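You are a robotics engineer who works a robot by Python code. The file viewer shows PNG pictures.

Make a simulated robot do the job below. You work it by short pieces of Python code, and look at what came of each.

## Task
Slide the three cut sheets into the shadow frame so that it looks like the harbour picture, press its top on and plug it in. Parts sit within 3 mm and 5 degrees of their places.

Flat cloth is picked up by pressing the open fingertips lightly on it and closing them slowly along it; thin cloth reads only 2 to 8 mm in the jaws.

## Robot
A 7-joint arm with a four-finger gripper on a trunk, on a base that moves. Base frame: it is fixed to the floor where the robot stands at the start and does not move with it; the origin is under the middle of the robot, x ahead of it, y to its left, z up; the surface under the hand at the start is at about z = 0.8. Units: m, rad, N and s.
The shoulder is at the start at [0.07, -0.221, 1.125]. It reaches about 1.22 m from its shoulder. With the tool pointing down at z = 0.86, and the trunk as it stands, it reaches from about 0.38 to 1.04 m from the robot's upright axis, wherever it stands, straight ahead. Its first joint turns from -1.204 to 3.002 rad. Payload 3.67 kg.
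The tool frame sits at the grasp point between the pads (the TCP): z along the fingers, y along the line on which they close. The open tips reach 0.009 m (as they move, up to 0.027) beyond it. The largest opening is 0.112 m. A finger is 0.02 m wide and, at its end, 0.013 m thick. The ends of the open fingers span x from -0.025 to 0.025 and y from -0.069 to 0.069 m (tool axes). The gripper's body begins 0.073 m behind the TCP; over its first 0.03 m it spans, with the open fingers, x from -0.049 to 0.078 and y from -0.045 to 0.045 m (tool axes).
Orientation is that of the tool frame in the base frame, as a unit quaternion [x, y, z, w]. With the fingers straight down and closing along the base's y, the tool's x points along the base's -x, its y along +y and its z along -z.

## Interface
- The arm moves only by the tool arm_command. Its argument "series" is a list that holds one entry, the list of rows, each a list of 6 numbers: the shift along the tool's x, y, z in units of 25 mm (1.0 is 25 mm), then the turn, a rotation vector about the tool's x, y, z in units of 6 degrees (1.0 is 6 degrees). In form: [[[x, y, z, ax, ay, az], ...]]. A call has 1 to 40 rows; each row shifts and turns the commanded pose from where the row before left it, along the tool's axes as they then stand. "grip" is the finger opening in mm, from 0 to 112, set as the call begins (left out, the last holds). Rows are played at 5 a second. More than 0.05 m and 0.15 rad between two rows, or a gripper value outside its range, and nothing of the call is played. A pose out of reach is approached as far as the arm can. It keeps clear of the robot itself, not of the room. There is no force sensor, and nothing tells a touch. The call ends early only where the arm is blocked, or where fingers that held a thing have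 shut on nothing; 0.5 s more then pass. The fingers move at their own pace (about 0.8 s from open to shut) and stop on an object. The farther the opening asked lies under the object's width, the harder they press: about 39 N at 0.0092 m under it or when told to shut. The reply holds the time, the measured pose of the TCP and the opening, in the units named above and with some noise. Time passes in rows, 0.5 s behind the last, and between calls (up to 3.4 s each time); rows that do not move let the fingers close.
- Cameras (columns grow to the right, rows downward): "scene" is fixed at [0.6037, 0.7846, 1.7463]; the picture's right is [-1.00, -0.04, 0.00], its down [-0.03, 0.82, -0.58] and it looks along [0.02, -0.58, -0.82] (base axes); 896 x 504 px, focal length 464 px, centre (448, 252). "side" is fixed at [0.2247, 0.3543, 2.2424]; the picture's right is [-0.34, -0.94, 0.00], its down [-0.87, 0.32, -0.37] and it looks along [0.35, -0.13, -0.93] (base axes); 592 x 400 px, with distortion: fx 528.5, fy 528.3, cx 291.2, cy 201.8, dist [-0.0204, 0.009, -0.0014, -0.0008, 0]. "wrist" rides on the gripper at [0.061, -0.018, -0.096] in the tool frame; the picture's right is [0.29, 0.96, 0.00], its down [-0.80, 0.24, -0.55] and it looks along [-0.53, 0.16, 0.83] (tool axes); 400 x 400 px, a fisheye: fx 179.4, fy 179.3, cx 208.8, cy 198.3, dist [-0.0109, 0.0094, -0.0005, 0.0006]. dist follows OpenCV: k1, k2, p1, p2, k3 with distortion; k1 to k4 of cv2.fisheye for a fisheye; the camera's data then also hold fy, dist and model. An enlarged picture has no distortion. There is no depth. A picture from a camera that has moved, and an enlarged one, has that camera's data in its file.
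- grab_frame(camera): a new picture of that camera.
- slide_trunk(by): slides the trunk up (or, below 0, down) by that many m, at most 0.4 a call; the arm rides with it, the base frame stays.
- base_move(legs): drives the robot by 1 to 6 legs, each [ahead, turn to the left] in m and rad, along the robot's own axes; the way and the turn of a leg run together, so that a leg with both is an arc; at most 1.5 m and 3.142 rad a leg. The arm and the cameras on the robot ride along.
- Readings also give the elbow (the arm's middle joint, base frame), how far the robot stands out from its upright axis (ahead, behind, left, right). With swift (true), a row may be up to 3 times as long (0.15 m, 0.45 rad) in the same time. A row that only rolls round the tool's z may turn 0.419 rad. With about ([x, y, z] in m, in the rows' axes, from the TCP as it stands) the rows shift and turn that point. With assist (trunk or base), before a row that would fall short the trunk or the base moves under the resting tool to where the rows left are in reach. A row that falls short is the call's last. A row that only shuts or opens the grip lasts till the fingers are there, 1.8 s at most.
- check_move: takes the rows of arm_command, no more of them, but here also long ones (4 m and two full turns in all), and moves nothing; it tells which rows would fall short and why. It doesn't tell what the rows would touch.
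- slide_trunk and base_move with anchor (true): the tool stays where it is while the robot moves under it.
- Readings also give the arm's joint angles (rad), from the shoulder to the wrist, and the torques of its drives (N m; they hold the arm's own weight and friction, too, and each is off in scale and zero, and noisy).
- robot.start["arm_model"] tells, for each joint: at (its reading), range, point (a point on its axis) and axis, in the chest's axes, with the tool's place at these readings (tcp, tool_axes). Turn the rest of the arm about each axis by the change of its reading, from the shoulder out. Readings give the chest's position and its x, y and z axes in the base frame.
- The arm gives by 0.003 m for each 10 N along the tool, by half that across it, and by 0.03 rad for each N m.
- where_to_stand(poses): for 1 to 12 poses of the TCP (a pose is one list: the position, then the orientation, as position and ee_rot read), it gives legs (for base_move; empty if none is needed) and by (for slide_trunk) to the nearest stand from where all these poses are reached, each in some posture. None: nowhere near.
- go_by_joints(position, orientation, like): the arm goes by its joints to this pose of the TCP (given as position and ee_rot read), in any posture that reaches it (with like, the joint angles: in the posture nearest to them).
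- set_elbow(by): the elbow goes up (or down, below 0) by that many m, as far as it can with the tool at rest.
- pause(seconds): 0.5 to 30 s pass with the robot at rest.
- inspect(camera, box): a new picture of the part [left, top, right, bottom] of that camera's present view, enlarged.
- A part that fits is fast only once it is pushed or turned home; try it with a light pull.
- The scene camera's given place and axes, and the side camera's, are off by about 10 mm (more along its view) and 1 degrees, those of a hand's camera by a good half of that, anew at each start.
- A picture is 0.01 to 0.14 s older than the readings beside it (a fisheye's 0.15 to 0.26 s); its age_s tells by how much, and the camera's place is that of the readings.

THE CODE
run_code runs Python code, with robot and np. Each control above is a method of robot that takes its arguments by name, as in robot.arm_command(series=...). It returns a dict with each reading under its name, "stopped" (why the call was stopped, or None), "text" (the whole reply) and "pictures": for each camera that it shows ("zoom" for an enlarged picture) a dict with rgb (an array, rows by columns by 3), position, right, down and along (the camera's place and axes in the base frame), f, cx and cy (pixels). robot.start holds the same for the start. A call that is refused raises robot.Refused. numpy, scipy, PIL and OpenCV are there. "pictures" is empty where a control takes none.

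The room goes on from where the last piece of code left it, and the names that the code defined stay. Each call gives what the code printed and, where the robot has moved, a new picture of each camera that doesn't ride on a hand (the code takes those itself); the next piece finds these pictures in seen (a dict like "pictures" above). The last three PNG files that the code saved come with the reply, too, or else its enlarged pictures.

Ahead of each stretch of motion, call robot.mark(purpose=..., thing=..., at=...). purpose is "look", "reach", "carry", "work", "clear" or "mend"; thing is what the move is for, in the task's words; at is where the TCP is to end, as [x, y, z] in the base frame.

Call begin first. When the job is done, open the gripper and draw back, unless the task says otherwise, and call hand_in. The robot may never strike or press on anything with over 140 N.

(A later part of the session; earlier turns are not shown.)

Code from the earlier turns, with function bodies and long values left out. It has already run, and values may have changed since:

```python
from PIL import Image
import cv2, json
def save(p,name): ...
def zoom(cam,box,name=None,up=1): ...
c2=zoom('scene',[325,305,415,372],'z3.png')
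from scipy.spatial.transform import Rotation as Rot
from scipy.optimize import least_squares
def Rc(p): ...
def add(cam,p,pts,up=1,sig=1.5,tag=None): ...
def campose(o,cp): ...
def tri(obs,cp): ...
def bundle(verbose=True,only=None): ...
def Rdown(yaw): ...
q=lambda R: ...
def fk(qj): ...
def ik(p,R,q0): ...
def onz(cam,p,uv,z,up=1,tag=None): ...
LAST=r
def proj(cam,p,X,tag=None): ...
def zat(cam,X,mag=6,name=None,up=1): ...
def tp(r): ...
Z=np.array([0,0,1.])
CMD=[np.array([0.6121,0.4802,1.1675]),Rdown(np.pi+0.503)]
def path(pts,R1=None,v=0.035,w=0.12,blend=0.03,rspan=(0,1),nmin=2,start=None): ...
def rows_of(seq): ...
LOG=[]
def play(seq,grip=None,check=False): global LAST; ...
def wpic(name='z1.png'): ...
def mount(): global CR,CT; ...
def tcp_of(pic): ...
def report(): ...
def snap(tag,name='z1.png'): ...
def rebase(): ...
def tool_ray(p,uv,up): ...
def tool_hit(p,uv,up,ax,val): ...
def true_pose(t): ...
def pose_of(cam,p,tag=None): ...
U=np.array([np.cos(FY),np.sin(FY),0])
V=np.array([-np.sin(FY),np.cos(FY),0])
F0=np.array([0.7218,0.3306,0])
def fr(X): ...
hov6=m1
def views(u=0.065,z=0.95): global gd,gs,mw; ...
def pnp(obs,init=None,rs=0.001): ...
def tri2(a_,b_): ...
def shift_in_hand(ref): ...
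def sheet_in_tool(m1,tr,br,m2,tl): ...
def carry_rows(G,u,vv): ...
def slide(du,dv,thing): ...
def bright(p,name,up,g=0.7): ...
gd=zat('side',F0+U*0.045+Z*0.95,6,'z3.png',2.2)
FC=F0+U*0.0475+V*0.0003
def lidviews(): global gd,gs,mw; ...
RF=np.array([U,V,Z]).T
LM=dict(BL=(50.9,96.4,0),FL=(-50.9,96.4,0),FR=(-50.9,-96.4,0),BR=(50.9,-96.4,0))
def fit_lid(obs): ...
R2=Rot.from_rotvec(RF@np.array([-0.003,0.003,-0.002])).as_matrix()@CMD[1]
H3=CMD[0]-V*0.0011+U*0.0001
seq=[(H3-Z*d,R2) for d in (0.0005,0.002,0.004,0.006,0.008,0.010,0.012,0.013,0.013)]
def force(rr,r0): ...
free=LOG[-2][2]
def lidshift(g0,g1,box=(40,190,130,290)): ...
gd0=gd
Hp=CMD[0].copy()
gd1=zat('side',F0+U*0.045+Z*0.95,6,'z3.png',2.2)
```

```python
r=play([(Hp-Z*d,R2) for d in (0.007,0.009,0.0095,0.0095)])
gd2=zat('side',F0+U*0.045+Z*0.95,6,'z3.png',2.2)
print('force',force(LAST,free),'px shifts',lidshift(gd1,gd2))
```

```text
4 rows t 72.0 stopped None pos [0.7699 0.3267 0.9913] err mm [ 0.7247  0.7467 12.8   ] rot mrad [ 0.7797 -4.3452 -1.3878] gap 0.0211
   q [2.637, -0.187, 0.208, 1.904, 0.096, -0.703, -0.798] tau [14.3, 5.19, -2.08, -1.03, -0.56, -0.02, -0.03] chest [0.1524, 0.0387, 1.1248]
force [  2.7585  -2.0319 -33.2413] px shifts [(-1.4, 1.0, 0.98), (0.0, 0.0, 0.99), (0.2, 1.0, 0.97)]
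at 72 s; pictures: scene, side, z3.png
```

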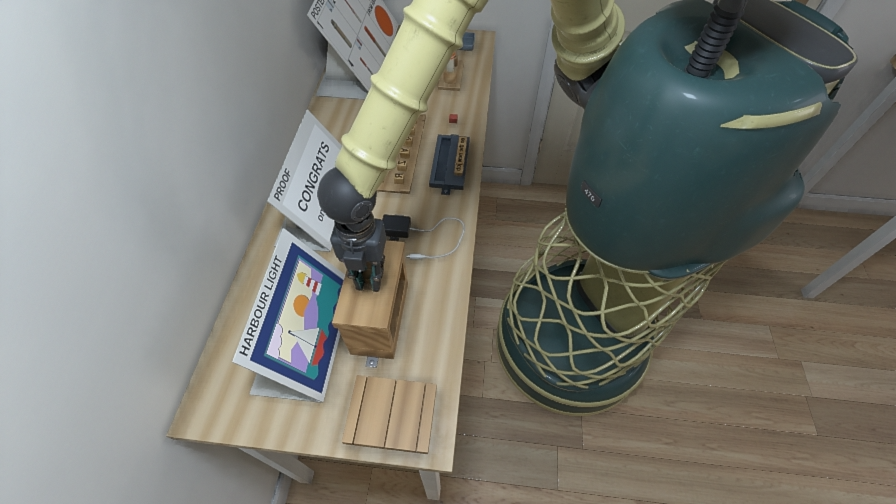

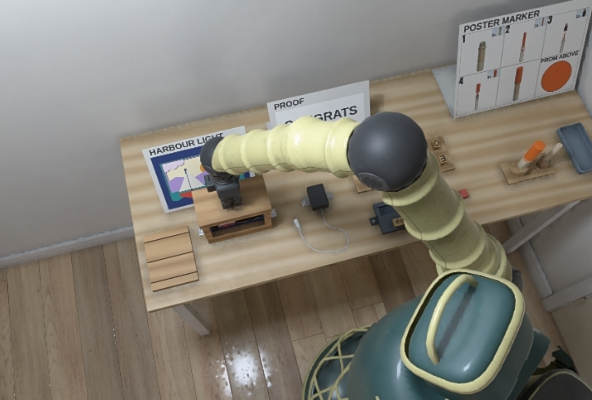

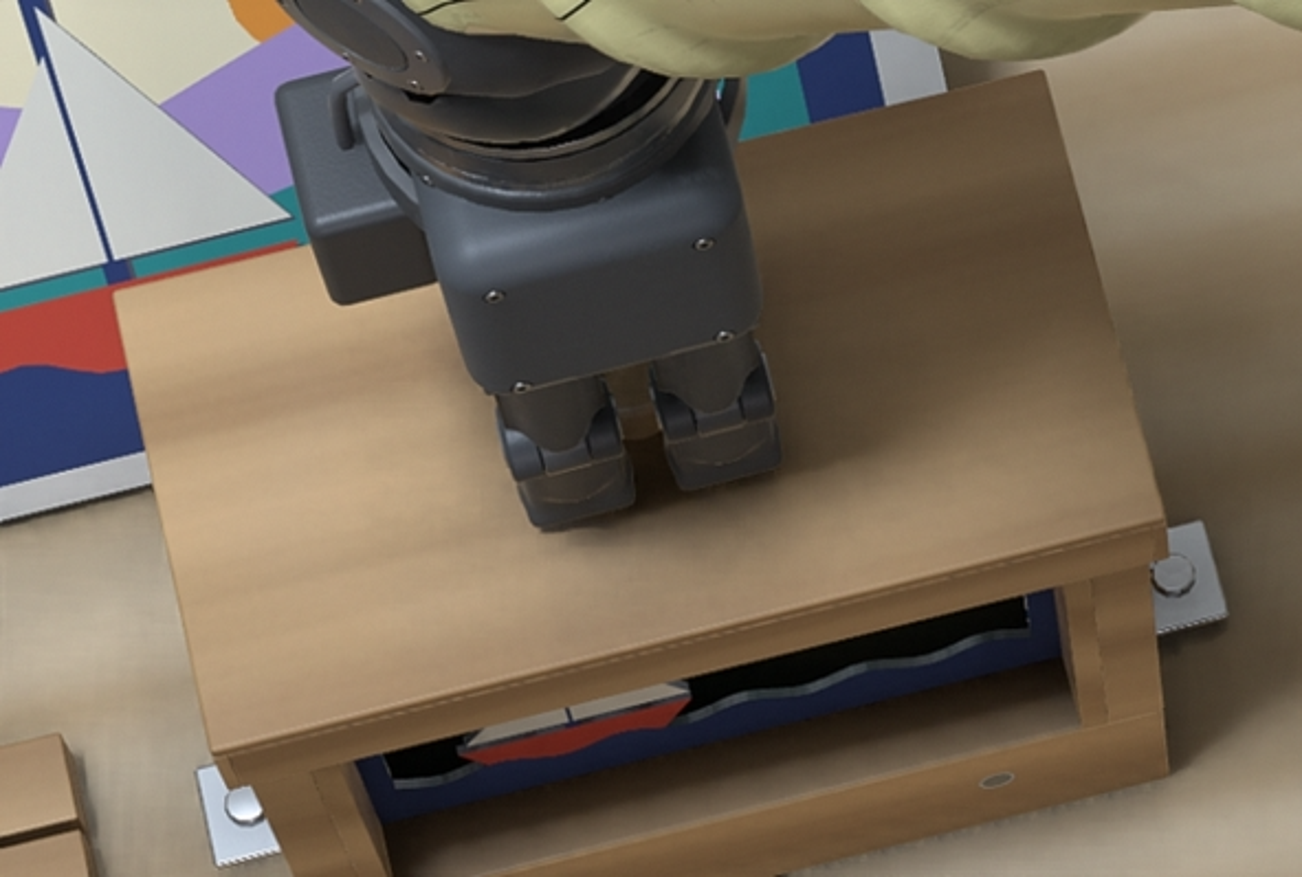

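```python
def atz(p,z): p=p.copy();p[2]=z;return p
r=play([(atz(Hp,z),R2) for z in (0.984,0.990,0.994,0.996,0.9962,0.9962)])
gd3=zat('side',F0+U*0.045+Z*0.95,6,'z3.png',2.2)
print('force',force(LAST,free),'px shifts',lidshift(gd2,gd3))
w=robot.grab_frame(camera='wrist')['pictures']['wrist'];print(tcp_of(w)[0])
```

```text
6 rows t 74.2 stopped None pos [0.7722 0.3262 0.9932] err mm [ 3.0247  0.2467 -3.    ] rot mrad [ 3.7132 -1.6249  1.4401] gap 0.0211
   q [2.644, -0.18, 0.211, 1.909, 0.094, -0.705, -0.798] tau [33.85, 9.59, -2.73, -11.5, -0.65, -0.38, -0.04] chest [0.1536, 0.0387, 1.1248]
force [ 1.4654 -3.0094 -0.6198] px shifts [(1.8, -4.4, 0.98), (0.8, -2.8, 0.97), (1.2, -2.0, 0.95)]
[0.7696 0.3253 0.9947]
at 74 s; pictures: scene, side, z3.png
```

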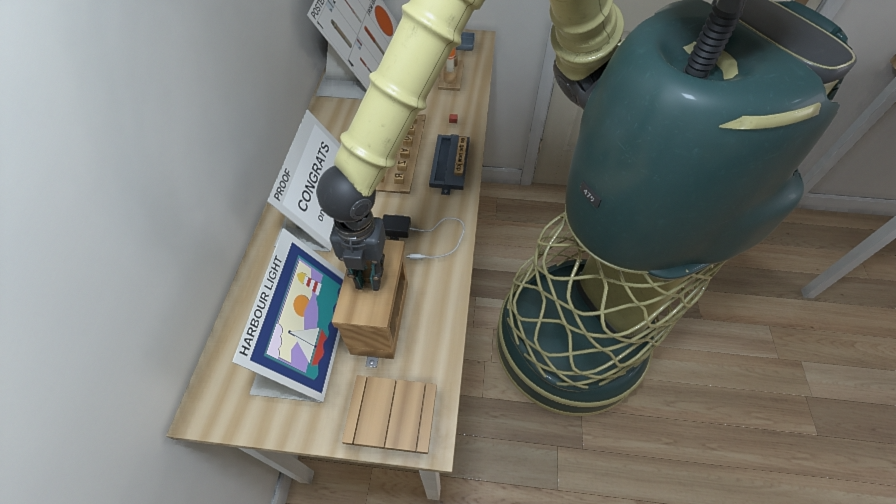

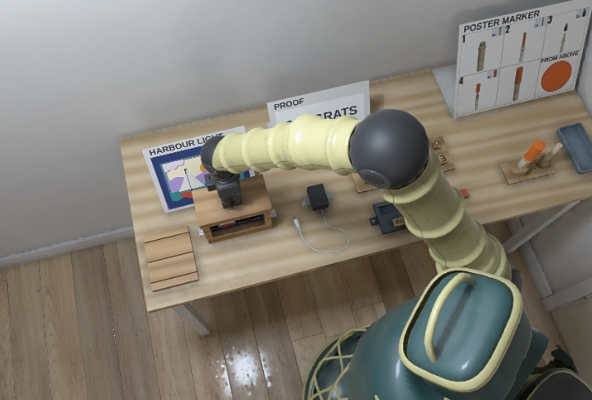

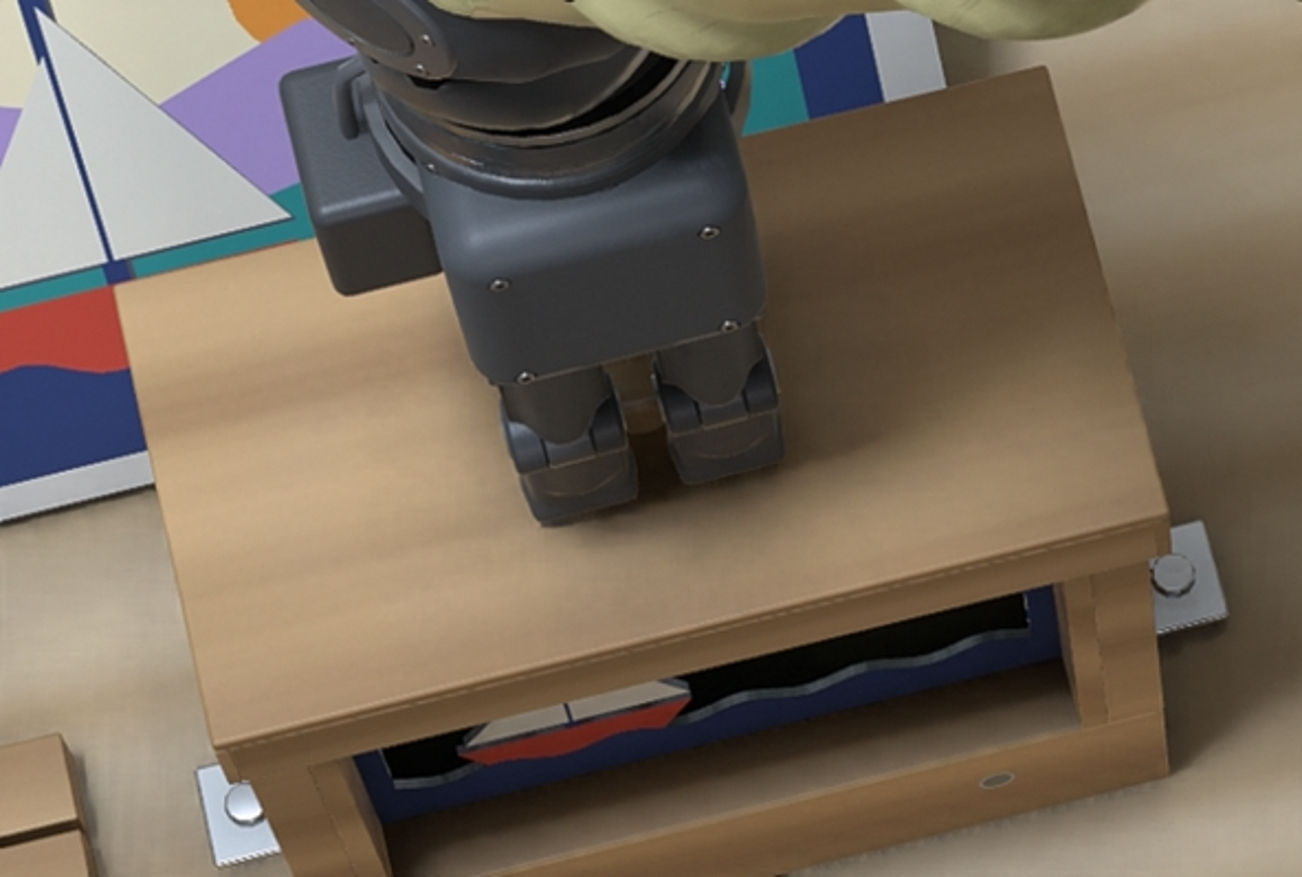

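```python
gsA=zoom('scene',[320,300,410,360],'z1.png',2)
gsB=zoom('scene',[290,222,470,362])
def crop(p,b,k=6): return np.array(Image.fromarray(p['rgb'][b[1]:b[3],b[0]:b[2]]).resize(((b[2]-b[0])*k,(b[3]-b[1])*k),Image.BICUBIC))
rowsI=[]
for g in (gd0,gd1,gd2,gd3):
    rowsI.append(np.hstack([crop(g,b) for b in [(35,115,85,155),(80,325,150,365),(450,15,500,55),(480,225,550,265)]]))
Image.fromarray(np.vstack(rowsI)).save('z2.png')
mw3=zoom('wrist',[170,15,330,100])
Image.fromarray(np.hstack([crop(mw,(0,110,200,400),3),crop(mw3,(0,110,200,400),3)])).save('z3.png')
print(r['text'])
```

```text
time_s: 74.2
position: [0.7722, 0.3262, 0.9932]
ee_rot: [-0.682, 0.731, 0.004, 0.002]
finger_gap: 0.0211
joint angles: [2.644, -0.18, 0.211, 1.909, 0.094, -0.705, -0.798]
joint torques: [33.85, 9.59, -2.73, -11.5, -0.65, -0.38, -0.04]
elbow: [0.5124, 0.1001, 1.5574]
joints allow a turn about the tool's z of: [0.175, -3.142]
trunk travel left (down, up): [-0.573, 0.267]
robot x, y, heading: [0.1542, 0.039, 0.506]
stands out: [0.741, 0.28, 0.3, 0.3]
chest position: [0.1536, 0.0387, 1.1248]
chest axes: [[0.876, 0.4823, -0.0003], [-0.4823, 0.876, -0.0001], [0.0002, 0.0002, 1.0]]
at 74 s; pictures: z1.png, z2.png, z3.png
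```

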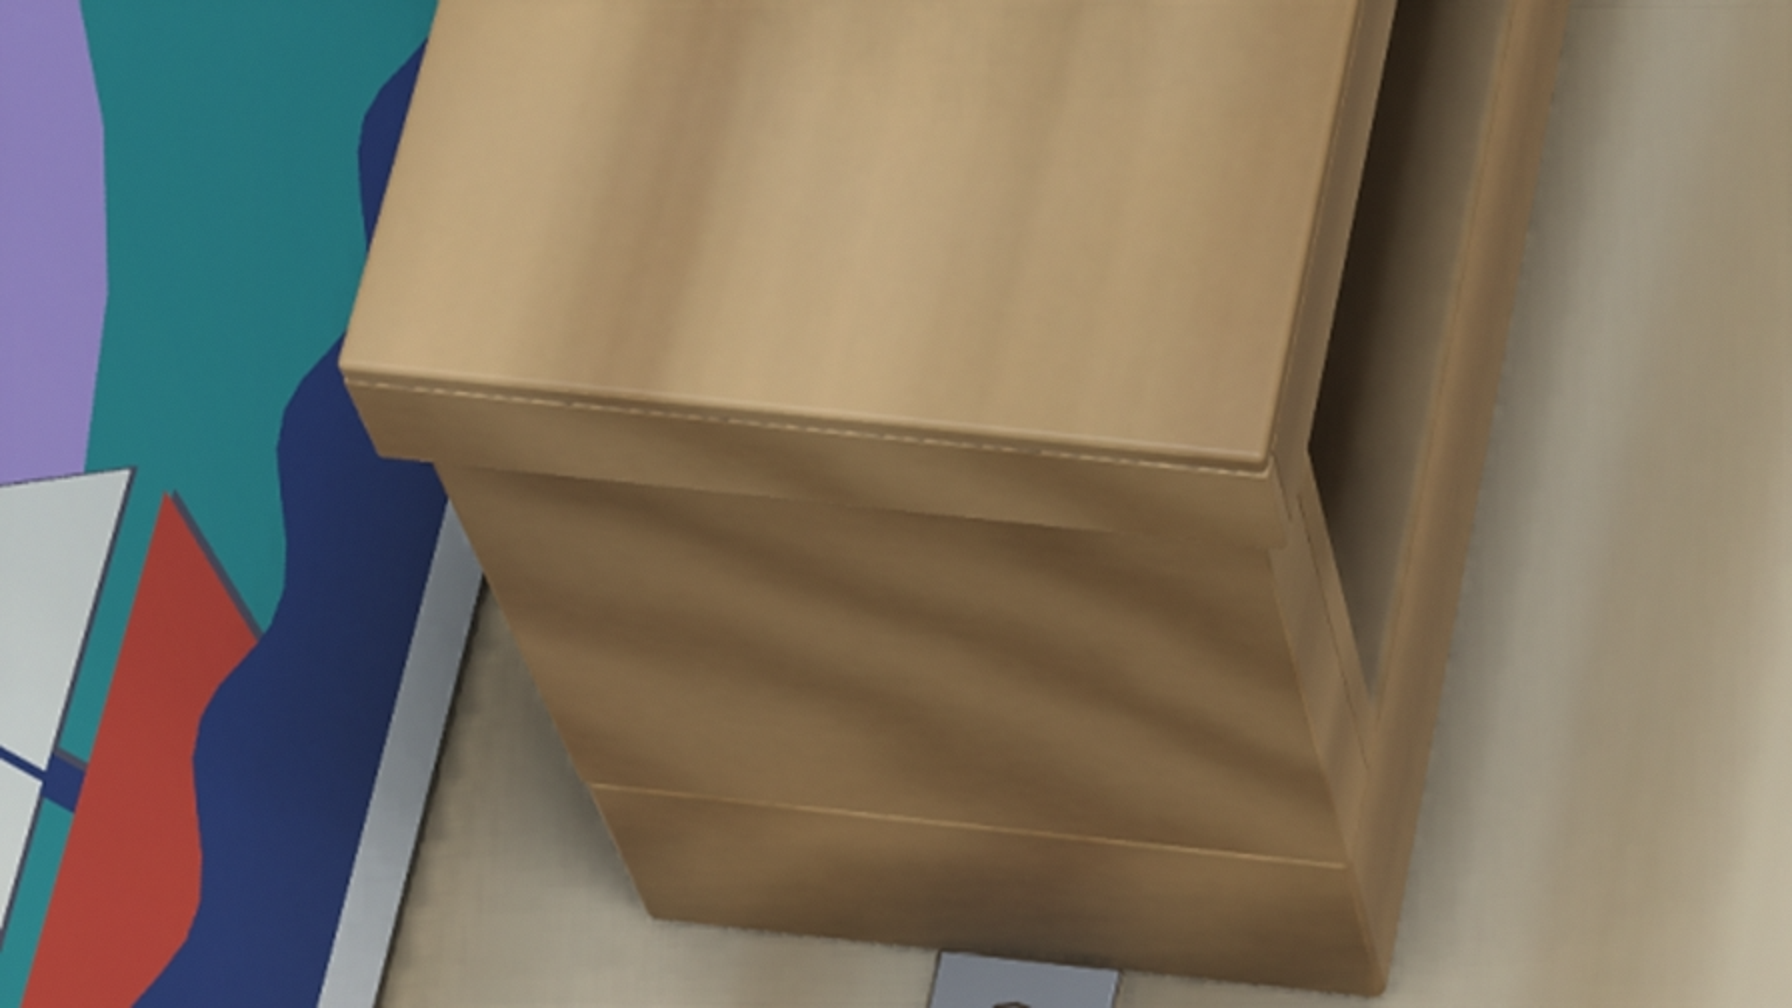

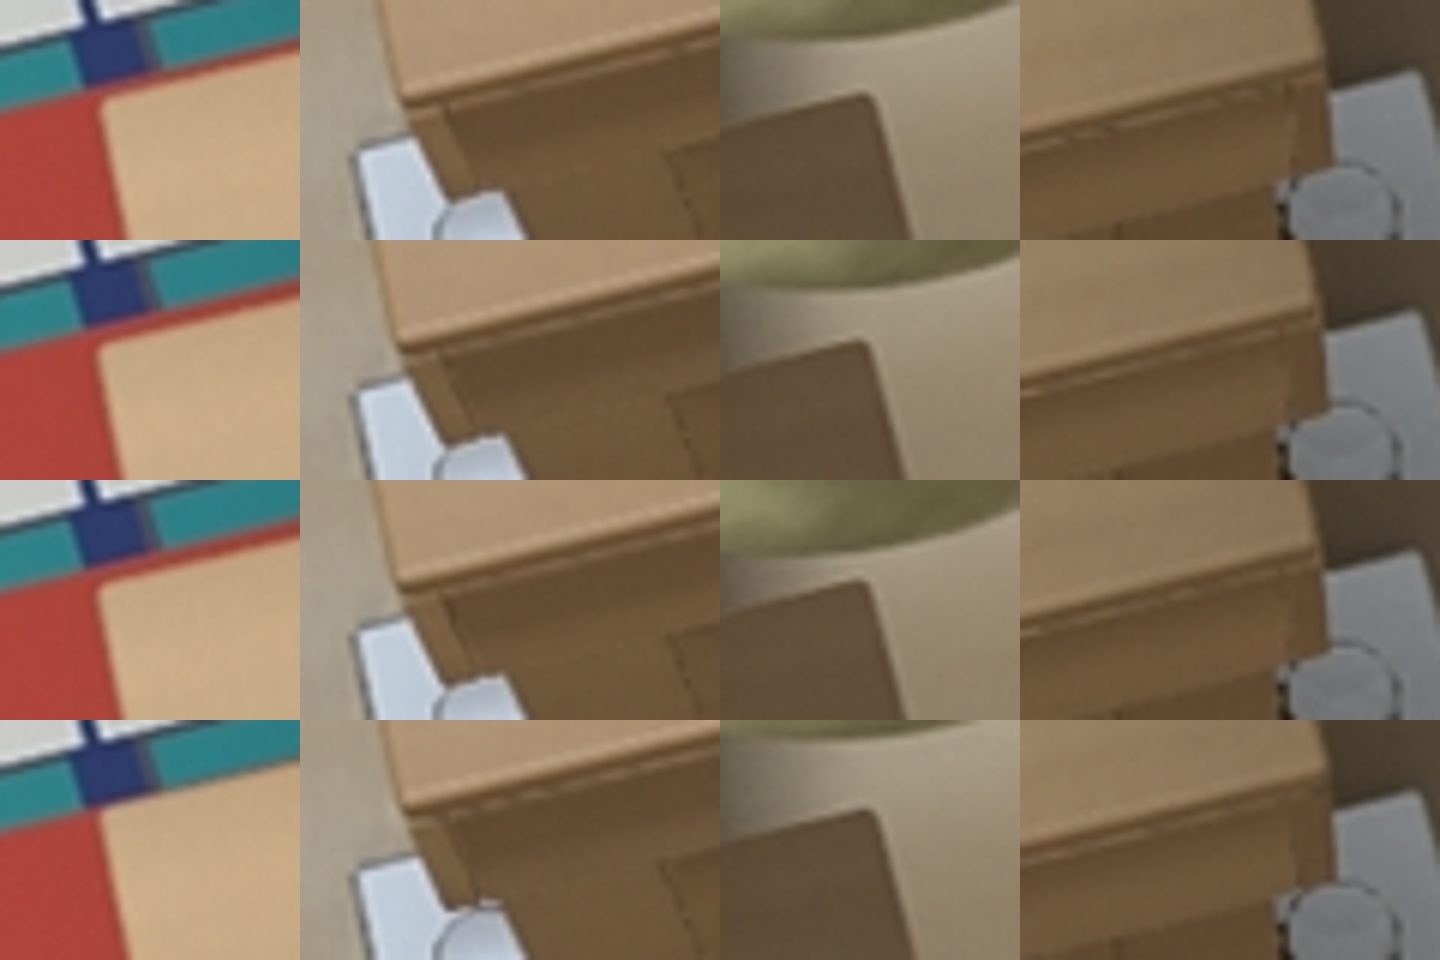

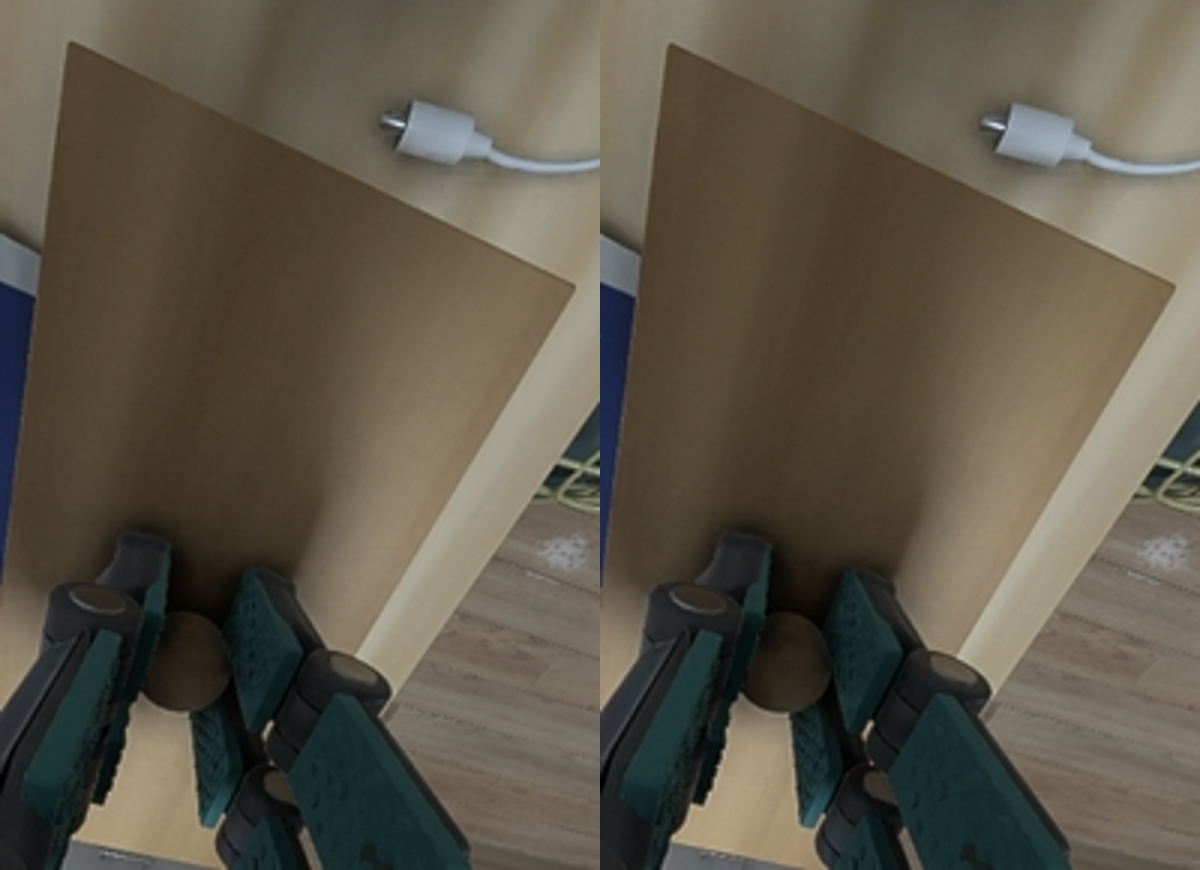

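```python
from scipy.ndimage import map_coordinates, gaussian_filter
def edge_fit(pics,x0,edges):
    x=np.array(x0,float)
    def pts(x,e,ts):
        R=RF@Rot.from_rotvec(x[3:6]).as_matrix();c=F0+RF@x[:3];A,B=[np.array(LM[n])/1000*np.array([1.0006,1.002,1]) for n in e]
        return c+(A+(B-A)*ts[:,None])@R.T
    for it in range(3):
        meas=[]
        for cam,pic in pics:
            im=gaussian_filter(pic['rgb'].astype(float),(0.7,0.7,0))
            for e,t0,t1 in edges[cam]:
                ts=np.linspace(t0,t1,25);uv=proj(cam,pic,pts(x,e,ts));d=uv[-1]-uv[0];n=np.array([-d[1],d[0]])/np.linalg.norm(d)
                s=np.arange(-4,4.01,0.1);q_=uv[:,None,:]+s[None,:,None]*n-0.5
                pr=np.stack([map_coordinates(im[...,k],[q_[...,1],q_[...,0]],order=3,mode='nearest') for k in range(3)],-1)
                g=np.linalg.norm(np.gradient(pr,axis=1),axis=-1);meas.append((cam,pic,e,ts,n,uv@n+s[g.argmax(1)]))
        f=lambda x:np.concatenate([proj(cam,pic,pts(x,e,ts))@n-m for cam,pic,e,ts,n,m in meas])
        so=least_squares(f,x,loss='soft_l1',f_scale=0.3,x_scale=0.001);x=so.x
    print((x*1000).round(2),'med res',np.median(np.abs(so.fun)).round(2));return x
EDG={'scene':[(('BL','BR'),0.02,0.4),(('FR','BR'),0.03,0.3),(('BLb','FLb'),0.02,0.6)],'side':[(('BL','FL'),0.03,0.42),(('BL','BR'),0.02,0.17),(('BL','BR'),0.75,0.98),(('BR','FR'),0.03,0.5),(('FLb','FRb'),0.17,0.85)]}
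x0=[0.0477,0.0002,0.9642,0,-0.003,0.002]
print('first press');edge_fit([('scene',gs),('side',gd0)],x0,EDG)
print('now');edge_fit([('scene',gsB),('side',gd3)],x0,EDG)
for g in (gd0,gd1,gd2,gd3):
    im=gaussian_filter(g['rgb'].astype(float),(0.7,0.7,0));out=[]
    for e,t0,t1 in EDG['side']:
        A,B=[F0+RF@(np.array(x0[:3])+np.array(LM[n])/1000) for n in e];uv=proj('side',g,A+(B-A)*np.linspace(t0,t1,40)[:,None]);d=uv[-1]-uv[0];n=np.array([-d[1],d[0]])/np.linalg.norm(d)
        s=np.arange(-5,5.01,0.1);q_=uv[:,None,:]+s[None,:,None]*n-0.5
        pr=np.stack([map_coordinates(im[...,k],[q_[...,1],q_[...,0]],order=3) for k in range(3)],-1)
        out.append(np.median(s[np.linalg.norm(np.gradient(pr,axis=1),axis=-1).argmax(1)]).round(2))
    print(out)
```

```text
first press
[ 47.26   0.53 964.44 -20.97 -30.98  -7.86] med res 0.31
now
[ 47.59   0.23 965.19 -14.   -26.42  -7.29] med res 0.3
[np.float64(0.7), np.float64(-0.5), np.float64(-1.15), np.float64(-1.0), np.float64(0.9)]
[np.float64(1.4), np.float64(0.4), np.float64(-0.25), np.float64(-0.0), np.float64(1.6)]
[np.float64(1.4), np.float64(0.35), np.float64(-0.3), np.float64(-0.0), np.float64(1.6)]
[np.float64(0.3), np.float64(-2.2), np.float64(-1.95), np.float64(-1.7), np.float64(-0.3)]
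at 74 s; pictures: none, as the robot has not moved
```

```python
def edges_side(g,rng=9):
    im=gaussian_filter(g['rgb'].astype(float),(0.7,0.7,0));out=[]
    for e,t0,t1 in EDG['side']:
        A,B=[F0+RF@(np.array(x0[:3])+np.array(LM[n])/1000) for n in e];uv=proj('side',g,A+(B-A)*np.linspace(t0,t1,40)[:,None]);d=uv[-1]-uv[0];n=np.array([-d[1],d[0]])/np.linalg.norm(d)
        s=np.arange(-rng,rng+.01,0.1);q_=uv[:,None,:]+s[None,:,None]*n-0.5
        pr=np.stack([map_coordinates(im[...,k],[q_[...,1],q_[...,0]],order=3) for k in range(3)],-1)
        out.append(float(np.median(s[np.linalg.norm(np.gradient(pr,axis=1),axis=-1).argmax(1)]).round(2)))
    return out
r=play([(atz(Hp,z),R2) for z in (0.9975,0.9982,0.9982)])
gd4=zat('side',F0+U*0.045+Z*0.95,6,'z3.png',2.2)
print('force',force(LAST,free),'px shifts',lidshift(gd3,gd4),edges_side(gd4))
w=robot.grab_frame(camera='wrist')['pictures']['wrist'];print(tcp_of(w)[0])
```

```text
3 rows t 74.9 stopped None pos [0.7702 0.3241 0.9964] err mm [ 1.0247 -1.8533 -1.8   ] rot mrad [ 0.8789 -1.5234  0.0825] gap 0.0211
   q [2.648, -0.178, 0.209, 1.909, 0.094, -0.71, -0.798] tau [34.63, 8.9, -2.08, -11.85, -0.22, -0.19, -0.14] chest [0.1536, 0.0385, 1.1248]
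force [ 0.7292 -1.1749 -0.091 ] px shifts [(1.6, -3.8, 0.99), (1.4, -3.4, 0.96), (2.0, -3.8, 1.0)] [-1.8, -5.6, -5.1, -4.7, -3.2]
[0.7701 0.3247 0.9969]
at 75 s; pictures: scene, side, z3.png
```

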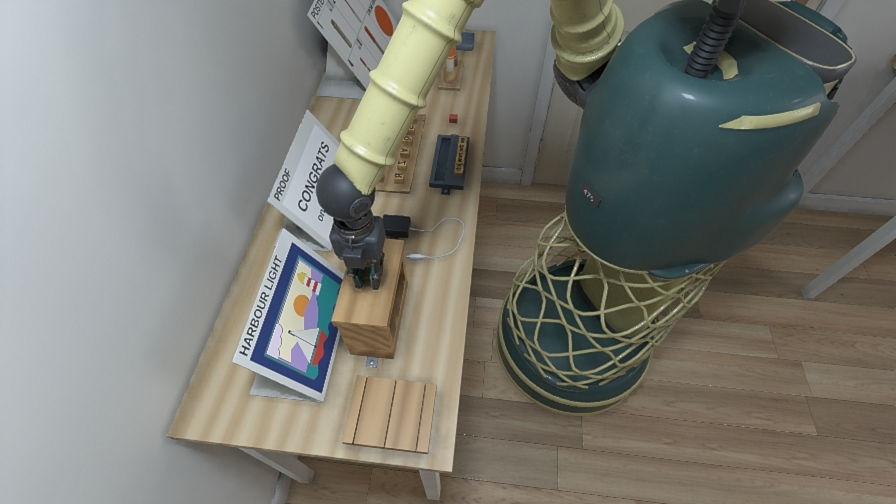

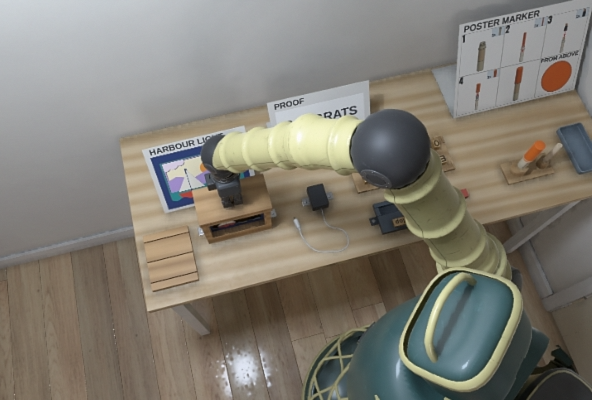

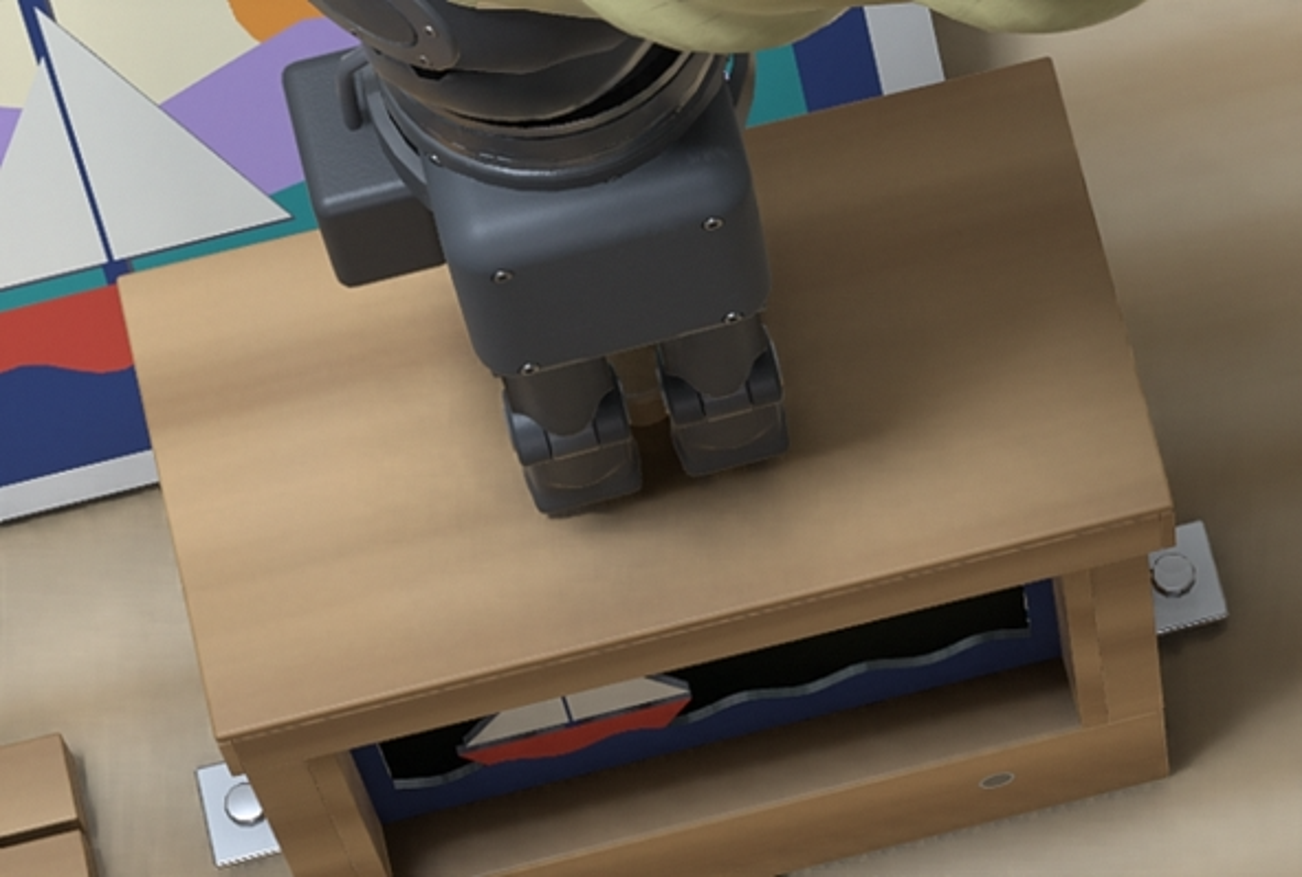

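```python
def tshift(g0,g1,b,m=10,k=8):
    A=cv2.cvtColor(g0['rgb'],cv2.COLOR_RGB2GRAY);B=cv2.cvtColor(g1['rgb'],cv2.COLOR_RGB2GRAY);x0_,y0,x1,y1=b
    t=cv2.resize(A[y0:y1,x0_:x1],None,fx=k,fy=k,interpolation=cv2.INTER_CUBIC);s=cv2.resize(B[y0-m:y1+m,x0_-m:x1+m],None,fx=k,fy=k,interpolation=cv2.INTER_CUBIC)
    _,v,_,l=cv2.minMaxLoc(cv2.matchTemplate(s,t,cv2.TM_CCOEFF_NORMED));return np.array([l[0]/k-m,l[1]/k-m,v])
for g in (gd1,gd2,gd3,gd4): print('navy waves',tshift(gd0,g,(320,290,460,335)),tshift(gd0,g,(175,345,230,365)))
gsC=zoom('scene',[290,222,470,362],'z1.png',2)
def d3(ga,gb,da,db):
    X=FC+Z*0.985;a_=tshift(ga,gb,(355,190,455,252))[:2];b_=tshift(da,db,(228,185,358,240))[:2]
    J=np.vstack([np.array([(proj(c,p,X+RF@e*0.001)-proj(c,p,X))[0] for e in np.eye(3)]).T for c,p in (('scene',ga),('side',da))])
    s=np.linalg.lstsq(J,np.r_[a_,b_],rcond=None);return s[0],s[1]
print('fingers: state3 - first press',d3(gs,gsB,gd0,gd3),'state4 - first press',d3(gs,gsC,gd0,gd4))
print('fingers in side picture, seat - first press',tshift(gd0,gd1,(228,185,358,240)),tshift(gd0,gd2,(228,185,358,240)))
X=FC+Z*0.965;print(np.array([(proj('side',gd0,X+RF@e*0.001)-proj('side',gd0,X))[0] for e in np.eye(3)]))
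```

```text
navy waves [-0.5     0.5     0.9868] [0.     0.     0.9972]
navy waves [-0.375   0.5     0.9866] [0.     0.     0.9972]
navy waves [ 1.     -0.875   0.9703] [0.     0.     0.9973]
navy waves [10.     -5.875   0.7907] [0.     0.     0.9972]
fingers: state3 - first press (array([ 0.3591, -0.4726,  0.5609]), array([0.0001])) state4 - first press (array([ 0.8623, -1.5191,  3.0379]), array([0.0065]))
fingers in side picture, seat - first press [-0.25    1.25    0.9939] [-0.875   1.625   0.9932]
[[-0.4867 -2.0292]
 [-2.221   0.5371]
 [-0.2387 -0.8674]]
at 75 s; pictures: z1.png
```

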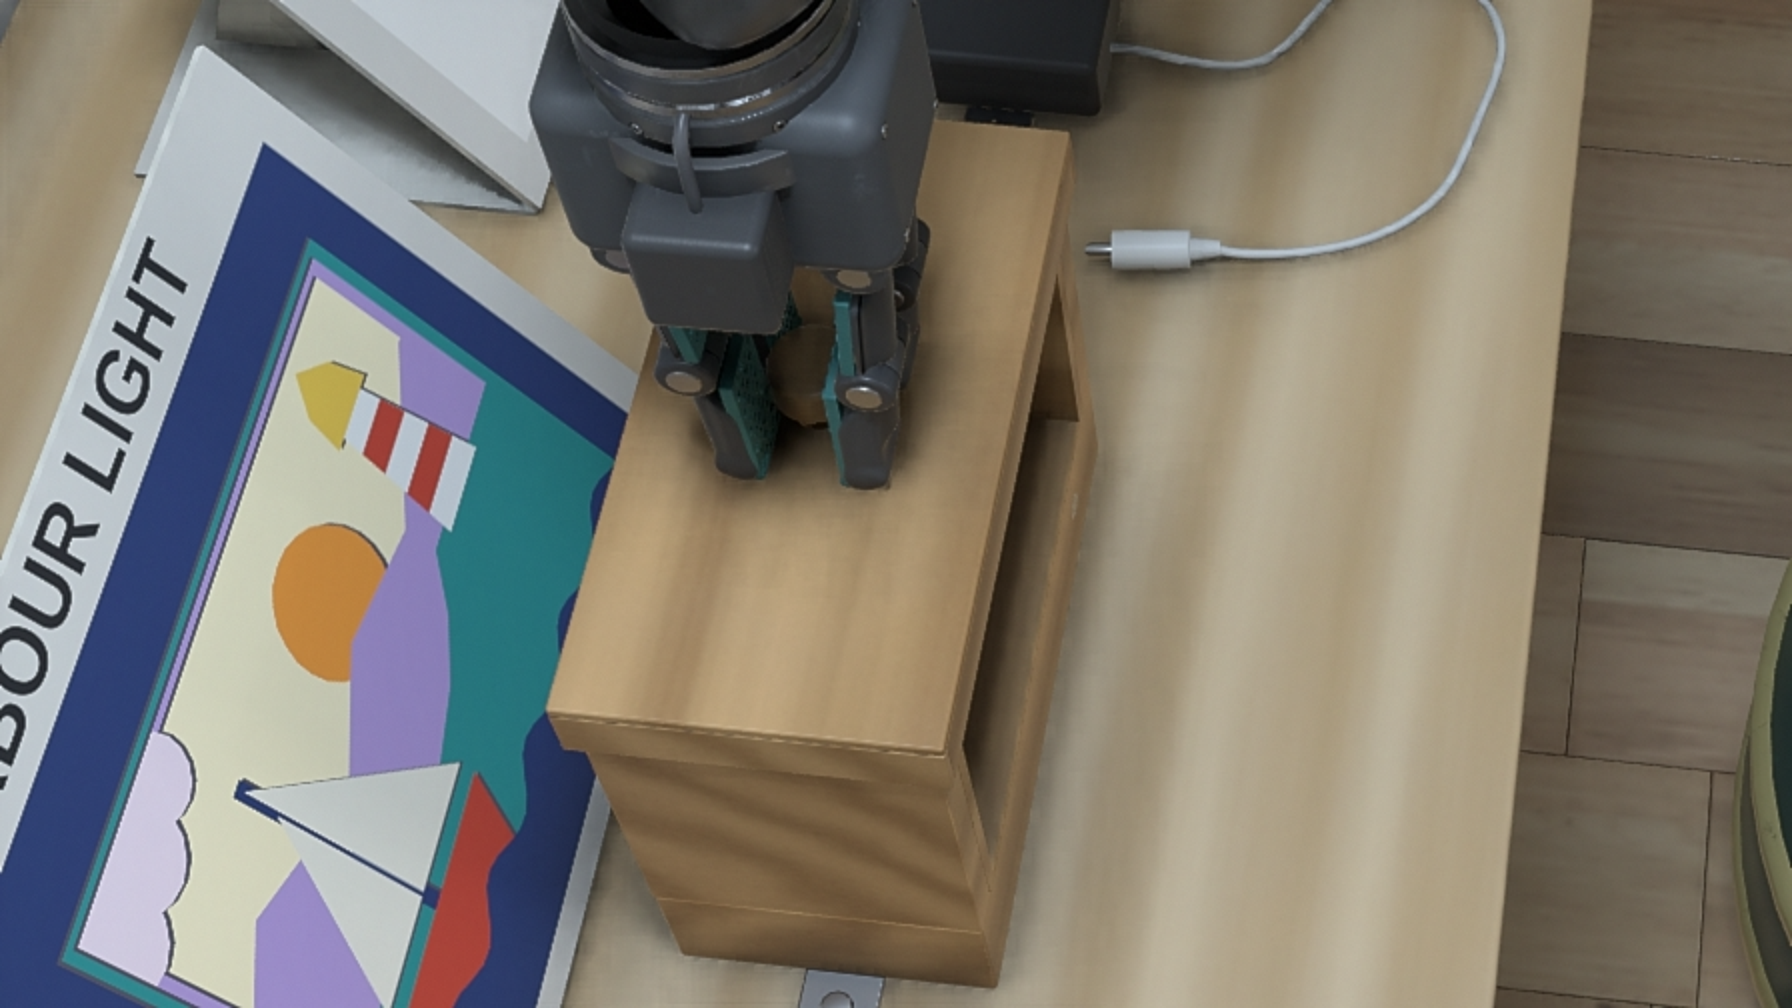

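```python
Hq=Hp+V*0.0016-U*0.0007
R3=Rot.from_rotvec(RF@np.array([-0.002,0,0])).as_matrix()@R2
robot.mark(purpose='work',thing='top of the shadow frame',at=[float(Hq[0]),float(Hq[1]),0.992])
seq=[(atz(Hp,1.002),R2),(atz((Hp+Hq)/2,1.008),R3),(atz(Hq,1.010),R3),(atz(Hq,1.008),R3),(atz(Hq,1.003),R3),(atz(Hq,1.0),R3),(atz(Hq,0.9985),R3)]
ST=[]
def state():
    a_=zoom('scene',[290,222,470,362]);b_=zat('side',F0+U*0.045+Z*0.95,6);ST.append((a_,b_))
    print('   >> cmd z',round(CMD[0][2],4),'fingers vs first press',d3(gs,a_,gd0,b_)[0].round(2),'edges',edges_side(b_),'force',force(LAST,free).round(1))
play(seq);state()
for zs in [(0.9965,0.9945,0.993),(0.991,0.989),(0.987,0.985),(0.983,0.981),(0.979,0.977)]:
    play([(atz(Hq,z),R3) for z in zs]);state()
    if LAST['stopped']: break
```

```text
7 rows t 76.8 stopped None pos [0.7701 0.327  0.9962] err mm [ 1.4826 -0.6082 -2.3   ] rot mrad [ 4.2356 -3.1574 -1.3847] gap 0.0211
   q [2.646, -0.182, 0.213, 1.908, 0.091, -0.712, -0.792] tau [33.97, 9.85, -1.81, -12.86, -0.21, -0.21, -0.1] chest [0.1536, 0.0385, 1.1248]
   >> cmd z 0.9985 fingers vs first press [-0.42  0.43  2.99] edges [2.5, -3.0, -3.1, -0.4, -0.7] force [ 0.9 -0.7  0.3]
3 rows t 77.5 stopped None pos [0.7698 0.3271 0.9939] err mm [ 1.1826 -0.5082  0.9   ] rot mrad [ 1.3083 -5.8845 -1.3823] gap 0.0211
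   q [2.641, -0.183, 0.211, 1.908, 0.089, -0.707, -0.791] tau [30.94, 8.73, -1.25, -11.12, -0.13, 0.01, -0.09] chest [0.1532, 0.0384, 1.1249]
   >> cmd z 0.993 fingers vs first press [-0.24  0.38 -0.43] edges [1.4, -0.0, -0.95, -0.4, 1.4] force [ 1.   0.3 -5.4]
2 rows t 78.1 stopped None pos [0.7699 0.3272 0.9937] err mm [ 1.2826 -0.4082  4.7   ] rot mrad [ 1.3083 -5.8845 -1.3823] gap 0.0211
   q [2.639, -0.183, 0.211, 1.906, 0.089, -0.707, -0.791] tau [24.9, 7.04, -0.92, -8.18, -0.15, 0.26, -0.12] chest [0.1534, 0.0389, 1.1251]
   >> cmd z 0.989 fingers vs first press [-0.15  0.54 -0.6 ] edges [1.8, -0.0, -0.85, -0.0, 1.4] force [  1.8   1.1 -15.7]
2 rows t 78.7 stopped None pos [0.7699 0.3264 0.9916] err mm [ 1.2826 -1.2082  6.6   ] rot mrad [ 1.4084 -3.0573 -1.3785] gap 0.0211
   q [2.639, -0.192, 0.204, 1.904, 0.106, -0.707, -0.806] tau [21.02, 6.3, -1.78, -5.68, -0.29, 0.38, -0.01] chest [0.153, 0.0386, 1.1255]
   >> cmd z 0.985 fingers vs first press [ 0.05  0.49 -1.5 ] edges [1.5, 0.6, -0.5, 0.1, 1.7] force [  3.1   0.1 -22.6]
2 rows t 79.3 stopped None pos [0.7698 0.3264 0.9916] err mm [ 1.1826 -1.2082 10.6   ] rot mrad [ 1.3083 -5.8845 -1.3823] gap 0.0211
   q [2.637, -0.192, 0.204, 1.904, 0.106, -0.705, -0.805] tau [15.9, 5.49, -1.37, -3.1, -0.12, 0.5, -0.05] chest [0.152, 0.0382, 1.1253]
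   >> cmd z 0.981 fingers vs first press [ 0.    0.49 -1.45] edges [1.5, 0.5, -0.5, 0.1, 1.7] force [  3.2   0.9 -31. ]
2 rows t 79.9 stopped None pos [0.7698 0.3264 0.9915] err mm [ 1.1826 -1.2082 14.5   ] rot mrad [ 1.3083 -5.8845 -1.3823] gap 0.0211
   q [2.637, -0.194, 0.204, 1.904, 0.106, -0.705, -0.805] tau [11.37, 3.68, 0.29, 0.26, 0.16, 0.06, 0.03] chest [0.1519, 0.038, 1.1252]
   >> cmd z 0.977 fingers vs first press [-0.04  0.51 -1.52] edges [1.5, 0.55, -0.45, 0.1, 1.7] force [  0.4   1.2 -38.1]
at 80 s; pictures: scene, side, 255_zoom.png, 257_zoom.png, 259_zoom.png
```

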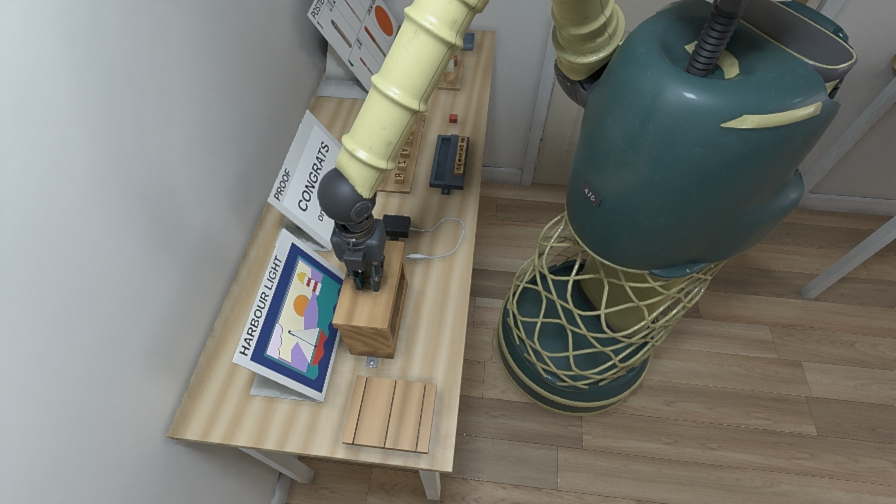

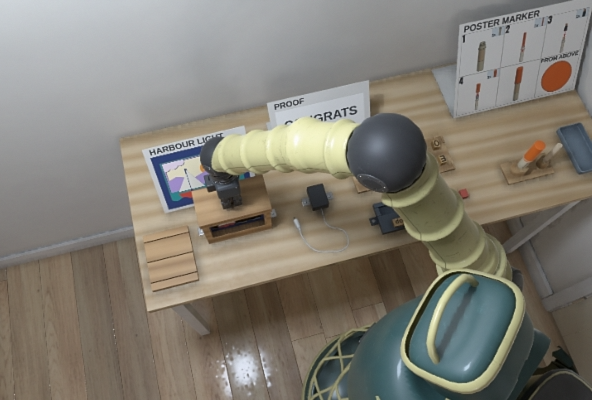

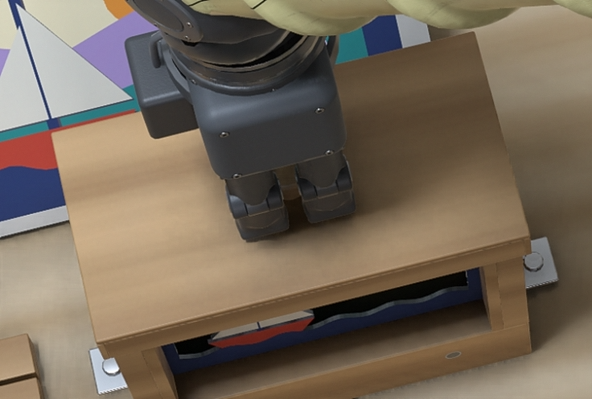

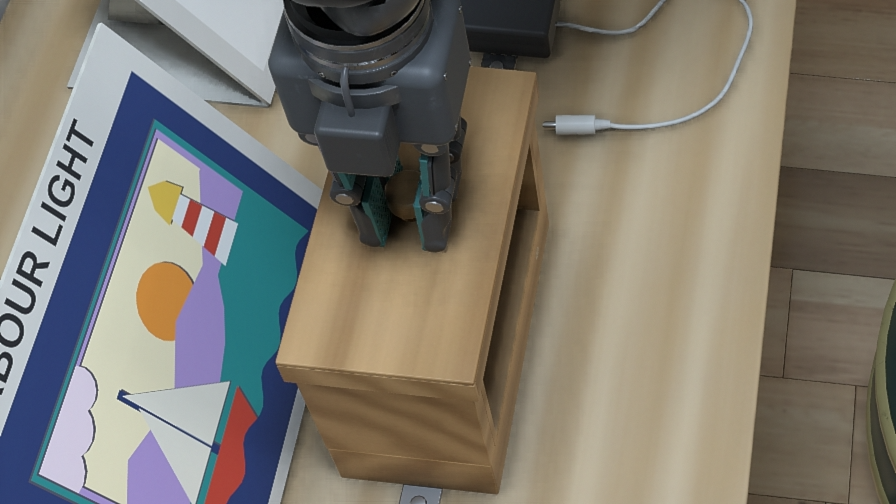

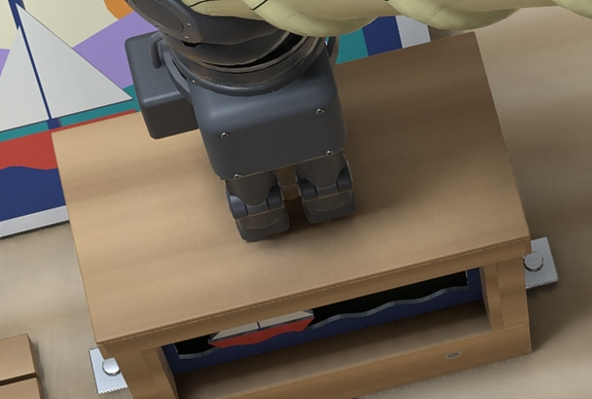

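```python
play([(atz(Hq,z),R3) for z in (0.980,0.984,0.987,0.9895,0.991,0.992)]);state()
play([(atz(Hq,z),R3) for z in (0.9928,0.9935,0.9938)]);state()
save(ST[-1][1],'z1.png')
```

```text
6 rows t 81.2 stopped None pos [0.7698 0.3264 0.9915] err mm [ 1.1826 -1.2082 -0.5   ] rot mrad [-1.4189 -2.9572 -1.3722] gap 0.0211
   q [2.642, -0.192, 0.206, 1.908, 0.105, -0.705, -0.803] tau [32.21, 9.95, -3.29, -9.75, -0.57, -0.29, -0.16] chest [0.1537, 0.0393, 1.1246]
   >> cmd z 0.992 fingers vs first press [ 0.01  0.55 -1.47] edges [1.5, 0.5, -0.6, 0.1, 1.7] force [ 1.9 -3.5 -4. ]
3 rows t 81.9 stopped None pos [0.7698 0.3264 0.9915] err mm [ 1.1826 -1.2082 -2.3   ] rot mrad [-1.4189 -2.9572 -1.3722] gap 0.0211
   q [2.642, -0.192, 0.206, 1.909, 0.103, -0.705, -0.801] tau [33.38, 9.83, -1.7, -11.08, -0.11, -0.57, -0.17] chest [0.1541, 0.0392, 1.1247]
   >> cmd z 0.9938 fingers vs first press [ 0.04  0.55 -1.57] edges [1.5, 0.6, -0.6, 0.1, 1.7] force [-0.7 -1.8 -0.8]
at 82 s; pictures: scene, side, z1.png
```

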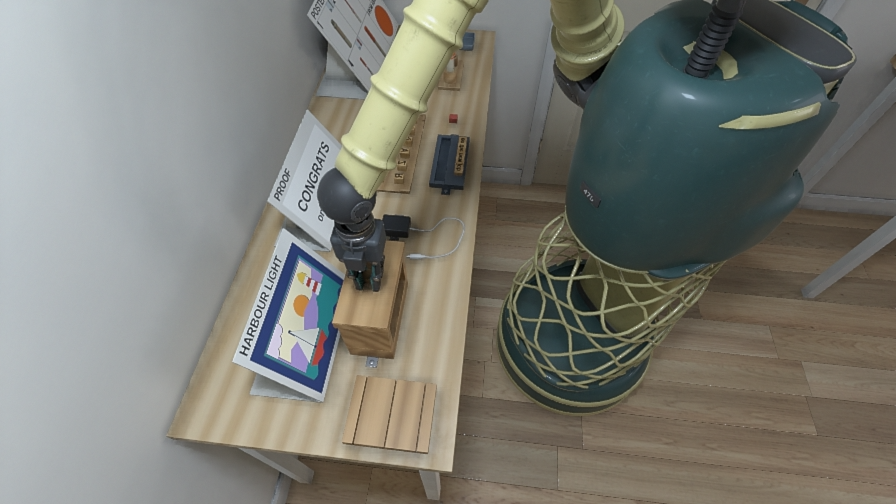

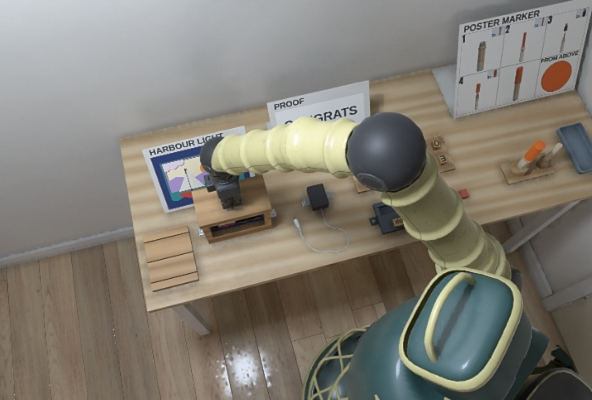

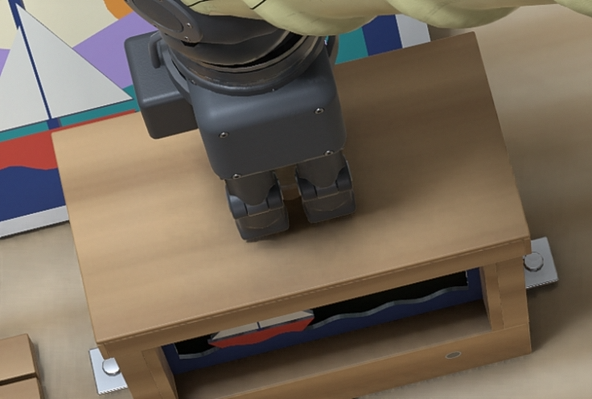

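```python
play([(atz(Hq,z),R3) for z in (0.9943,0.9948,0.9951,0.9952)]);state()
save(ST[-1][1],'z1.png')
```

```text
4 rows t 82.8 stopped None pos [0.7699 0.3264 0.9915] err mm [ 1.2826 -1.2082 -3.7   ] rot mrad [-1.4189 -2.9572 -1.3722] gap 0.0211
   q [2.642, -0.192, 0.206, 1.909, 0.103, -0.705, -0.801] tau [36.19, 10.42, -2.93, -14.04, -0.34, -0.29, -0.13] chest [0.1542, 0.0393, 1.1247]
   >> cmd z 0.9952 fingers vs first press [ 0.06  0.54 -1.52] edges [1.5, 0.5, -0.55, 0.1, 1.7] force [ 1.5 -1.8  4.2]
at 83 s; pictures: scene, side, z1.png
```

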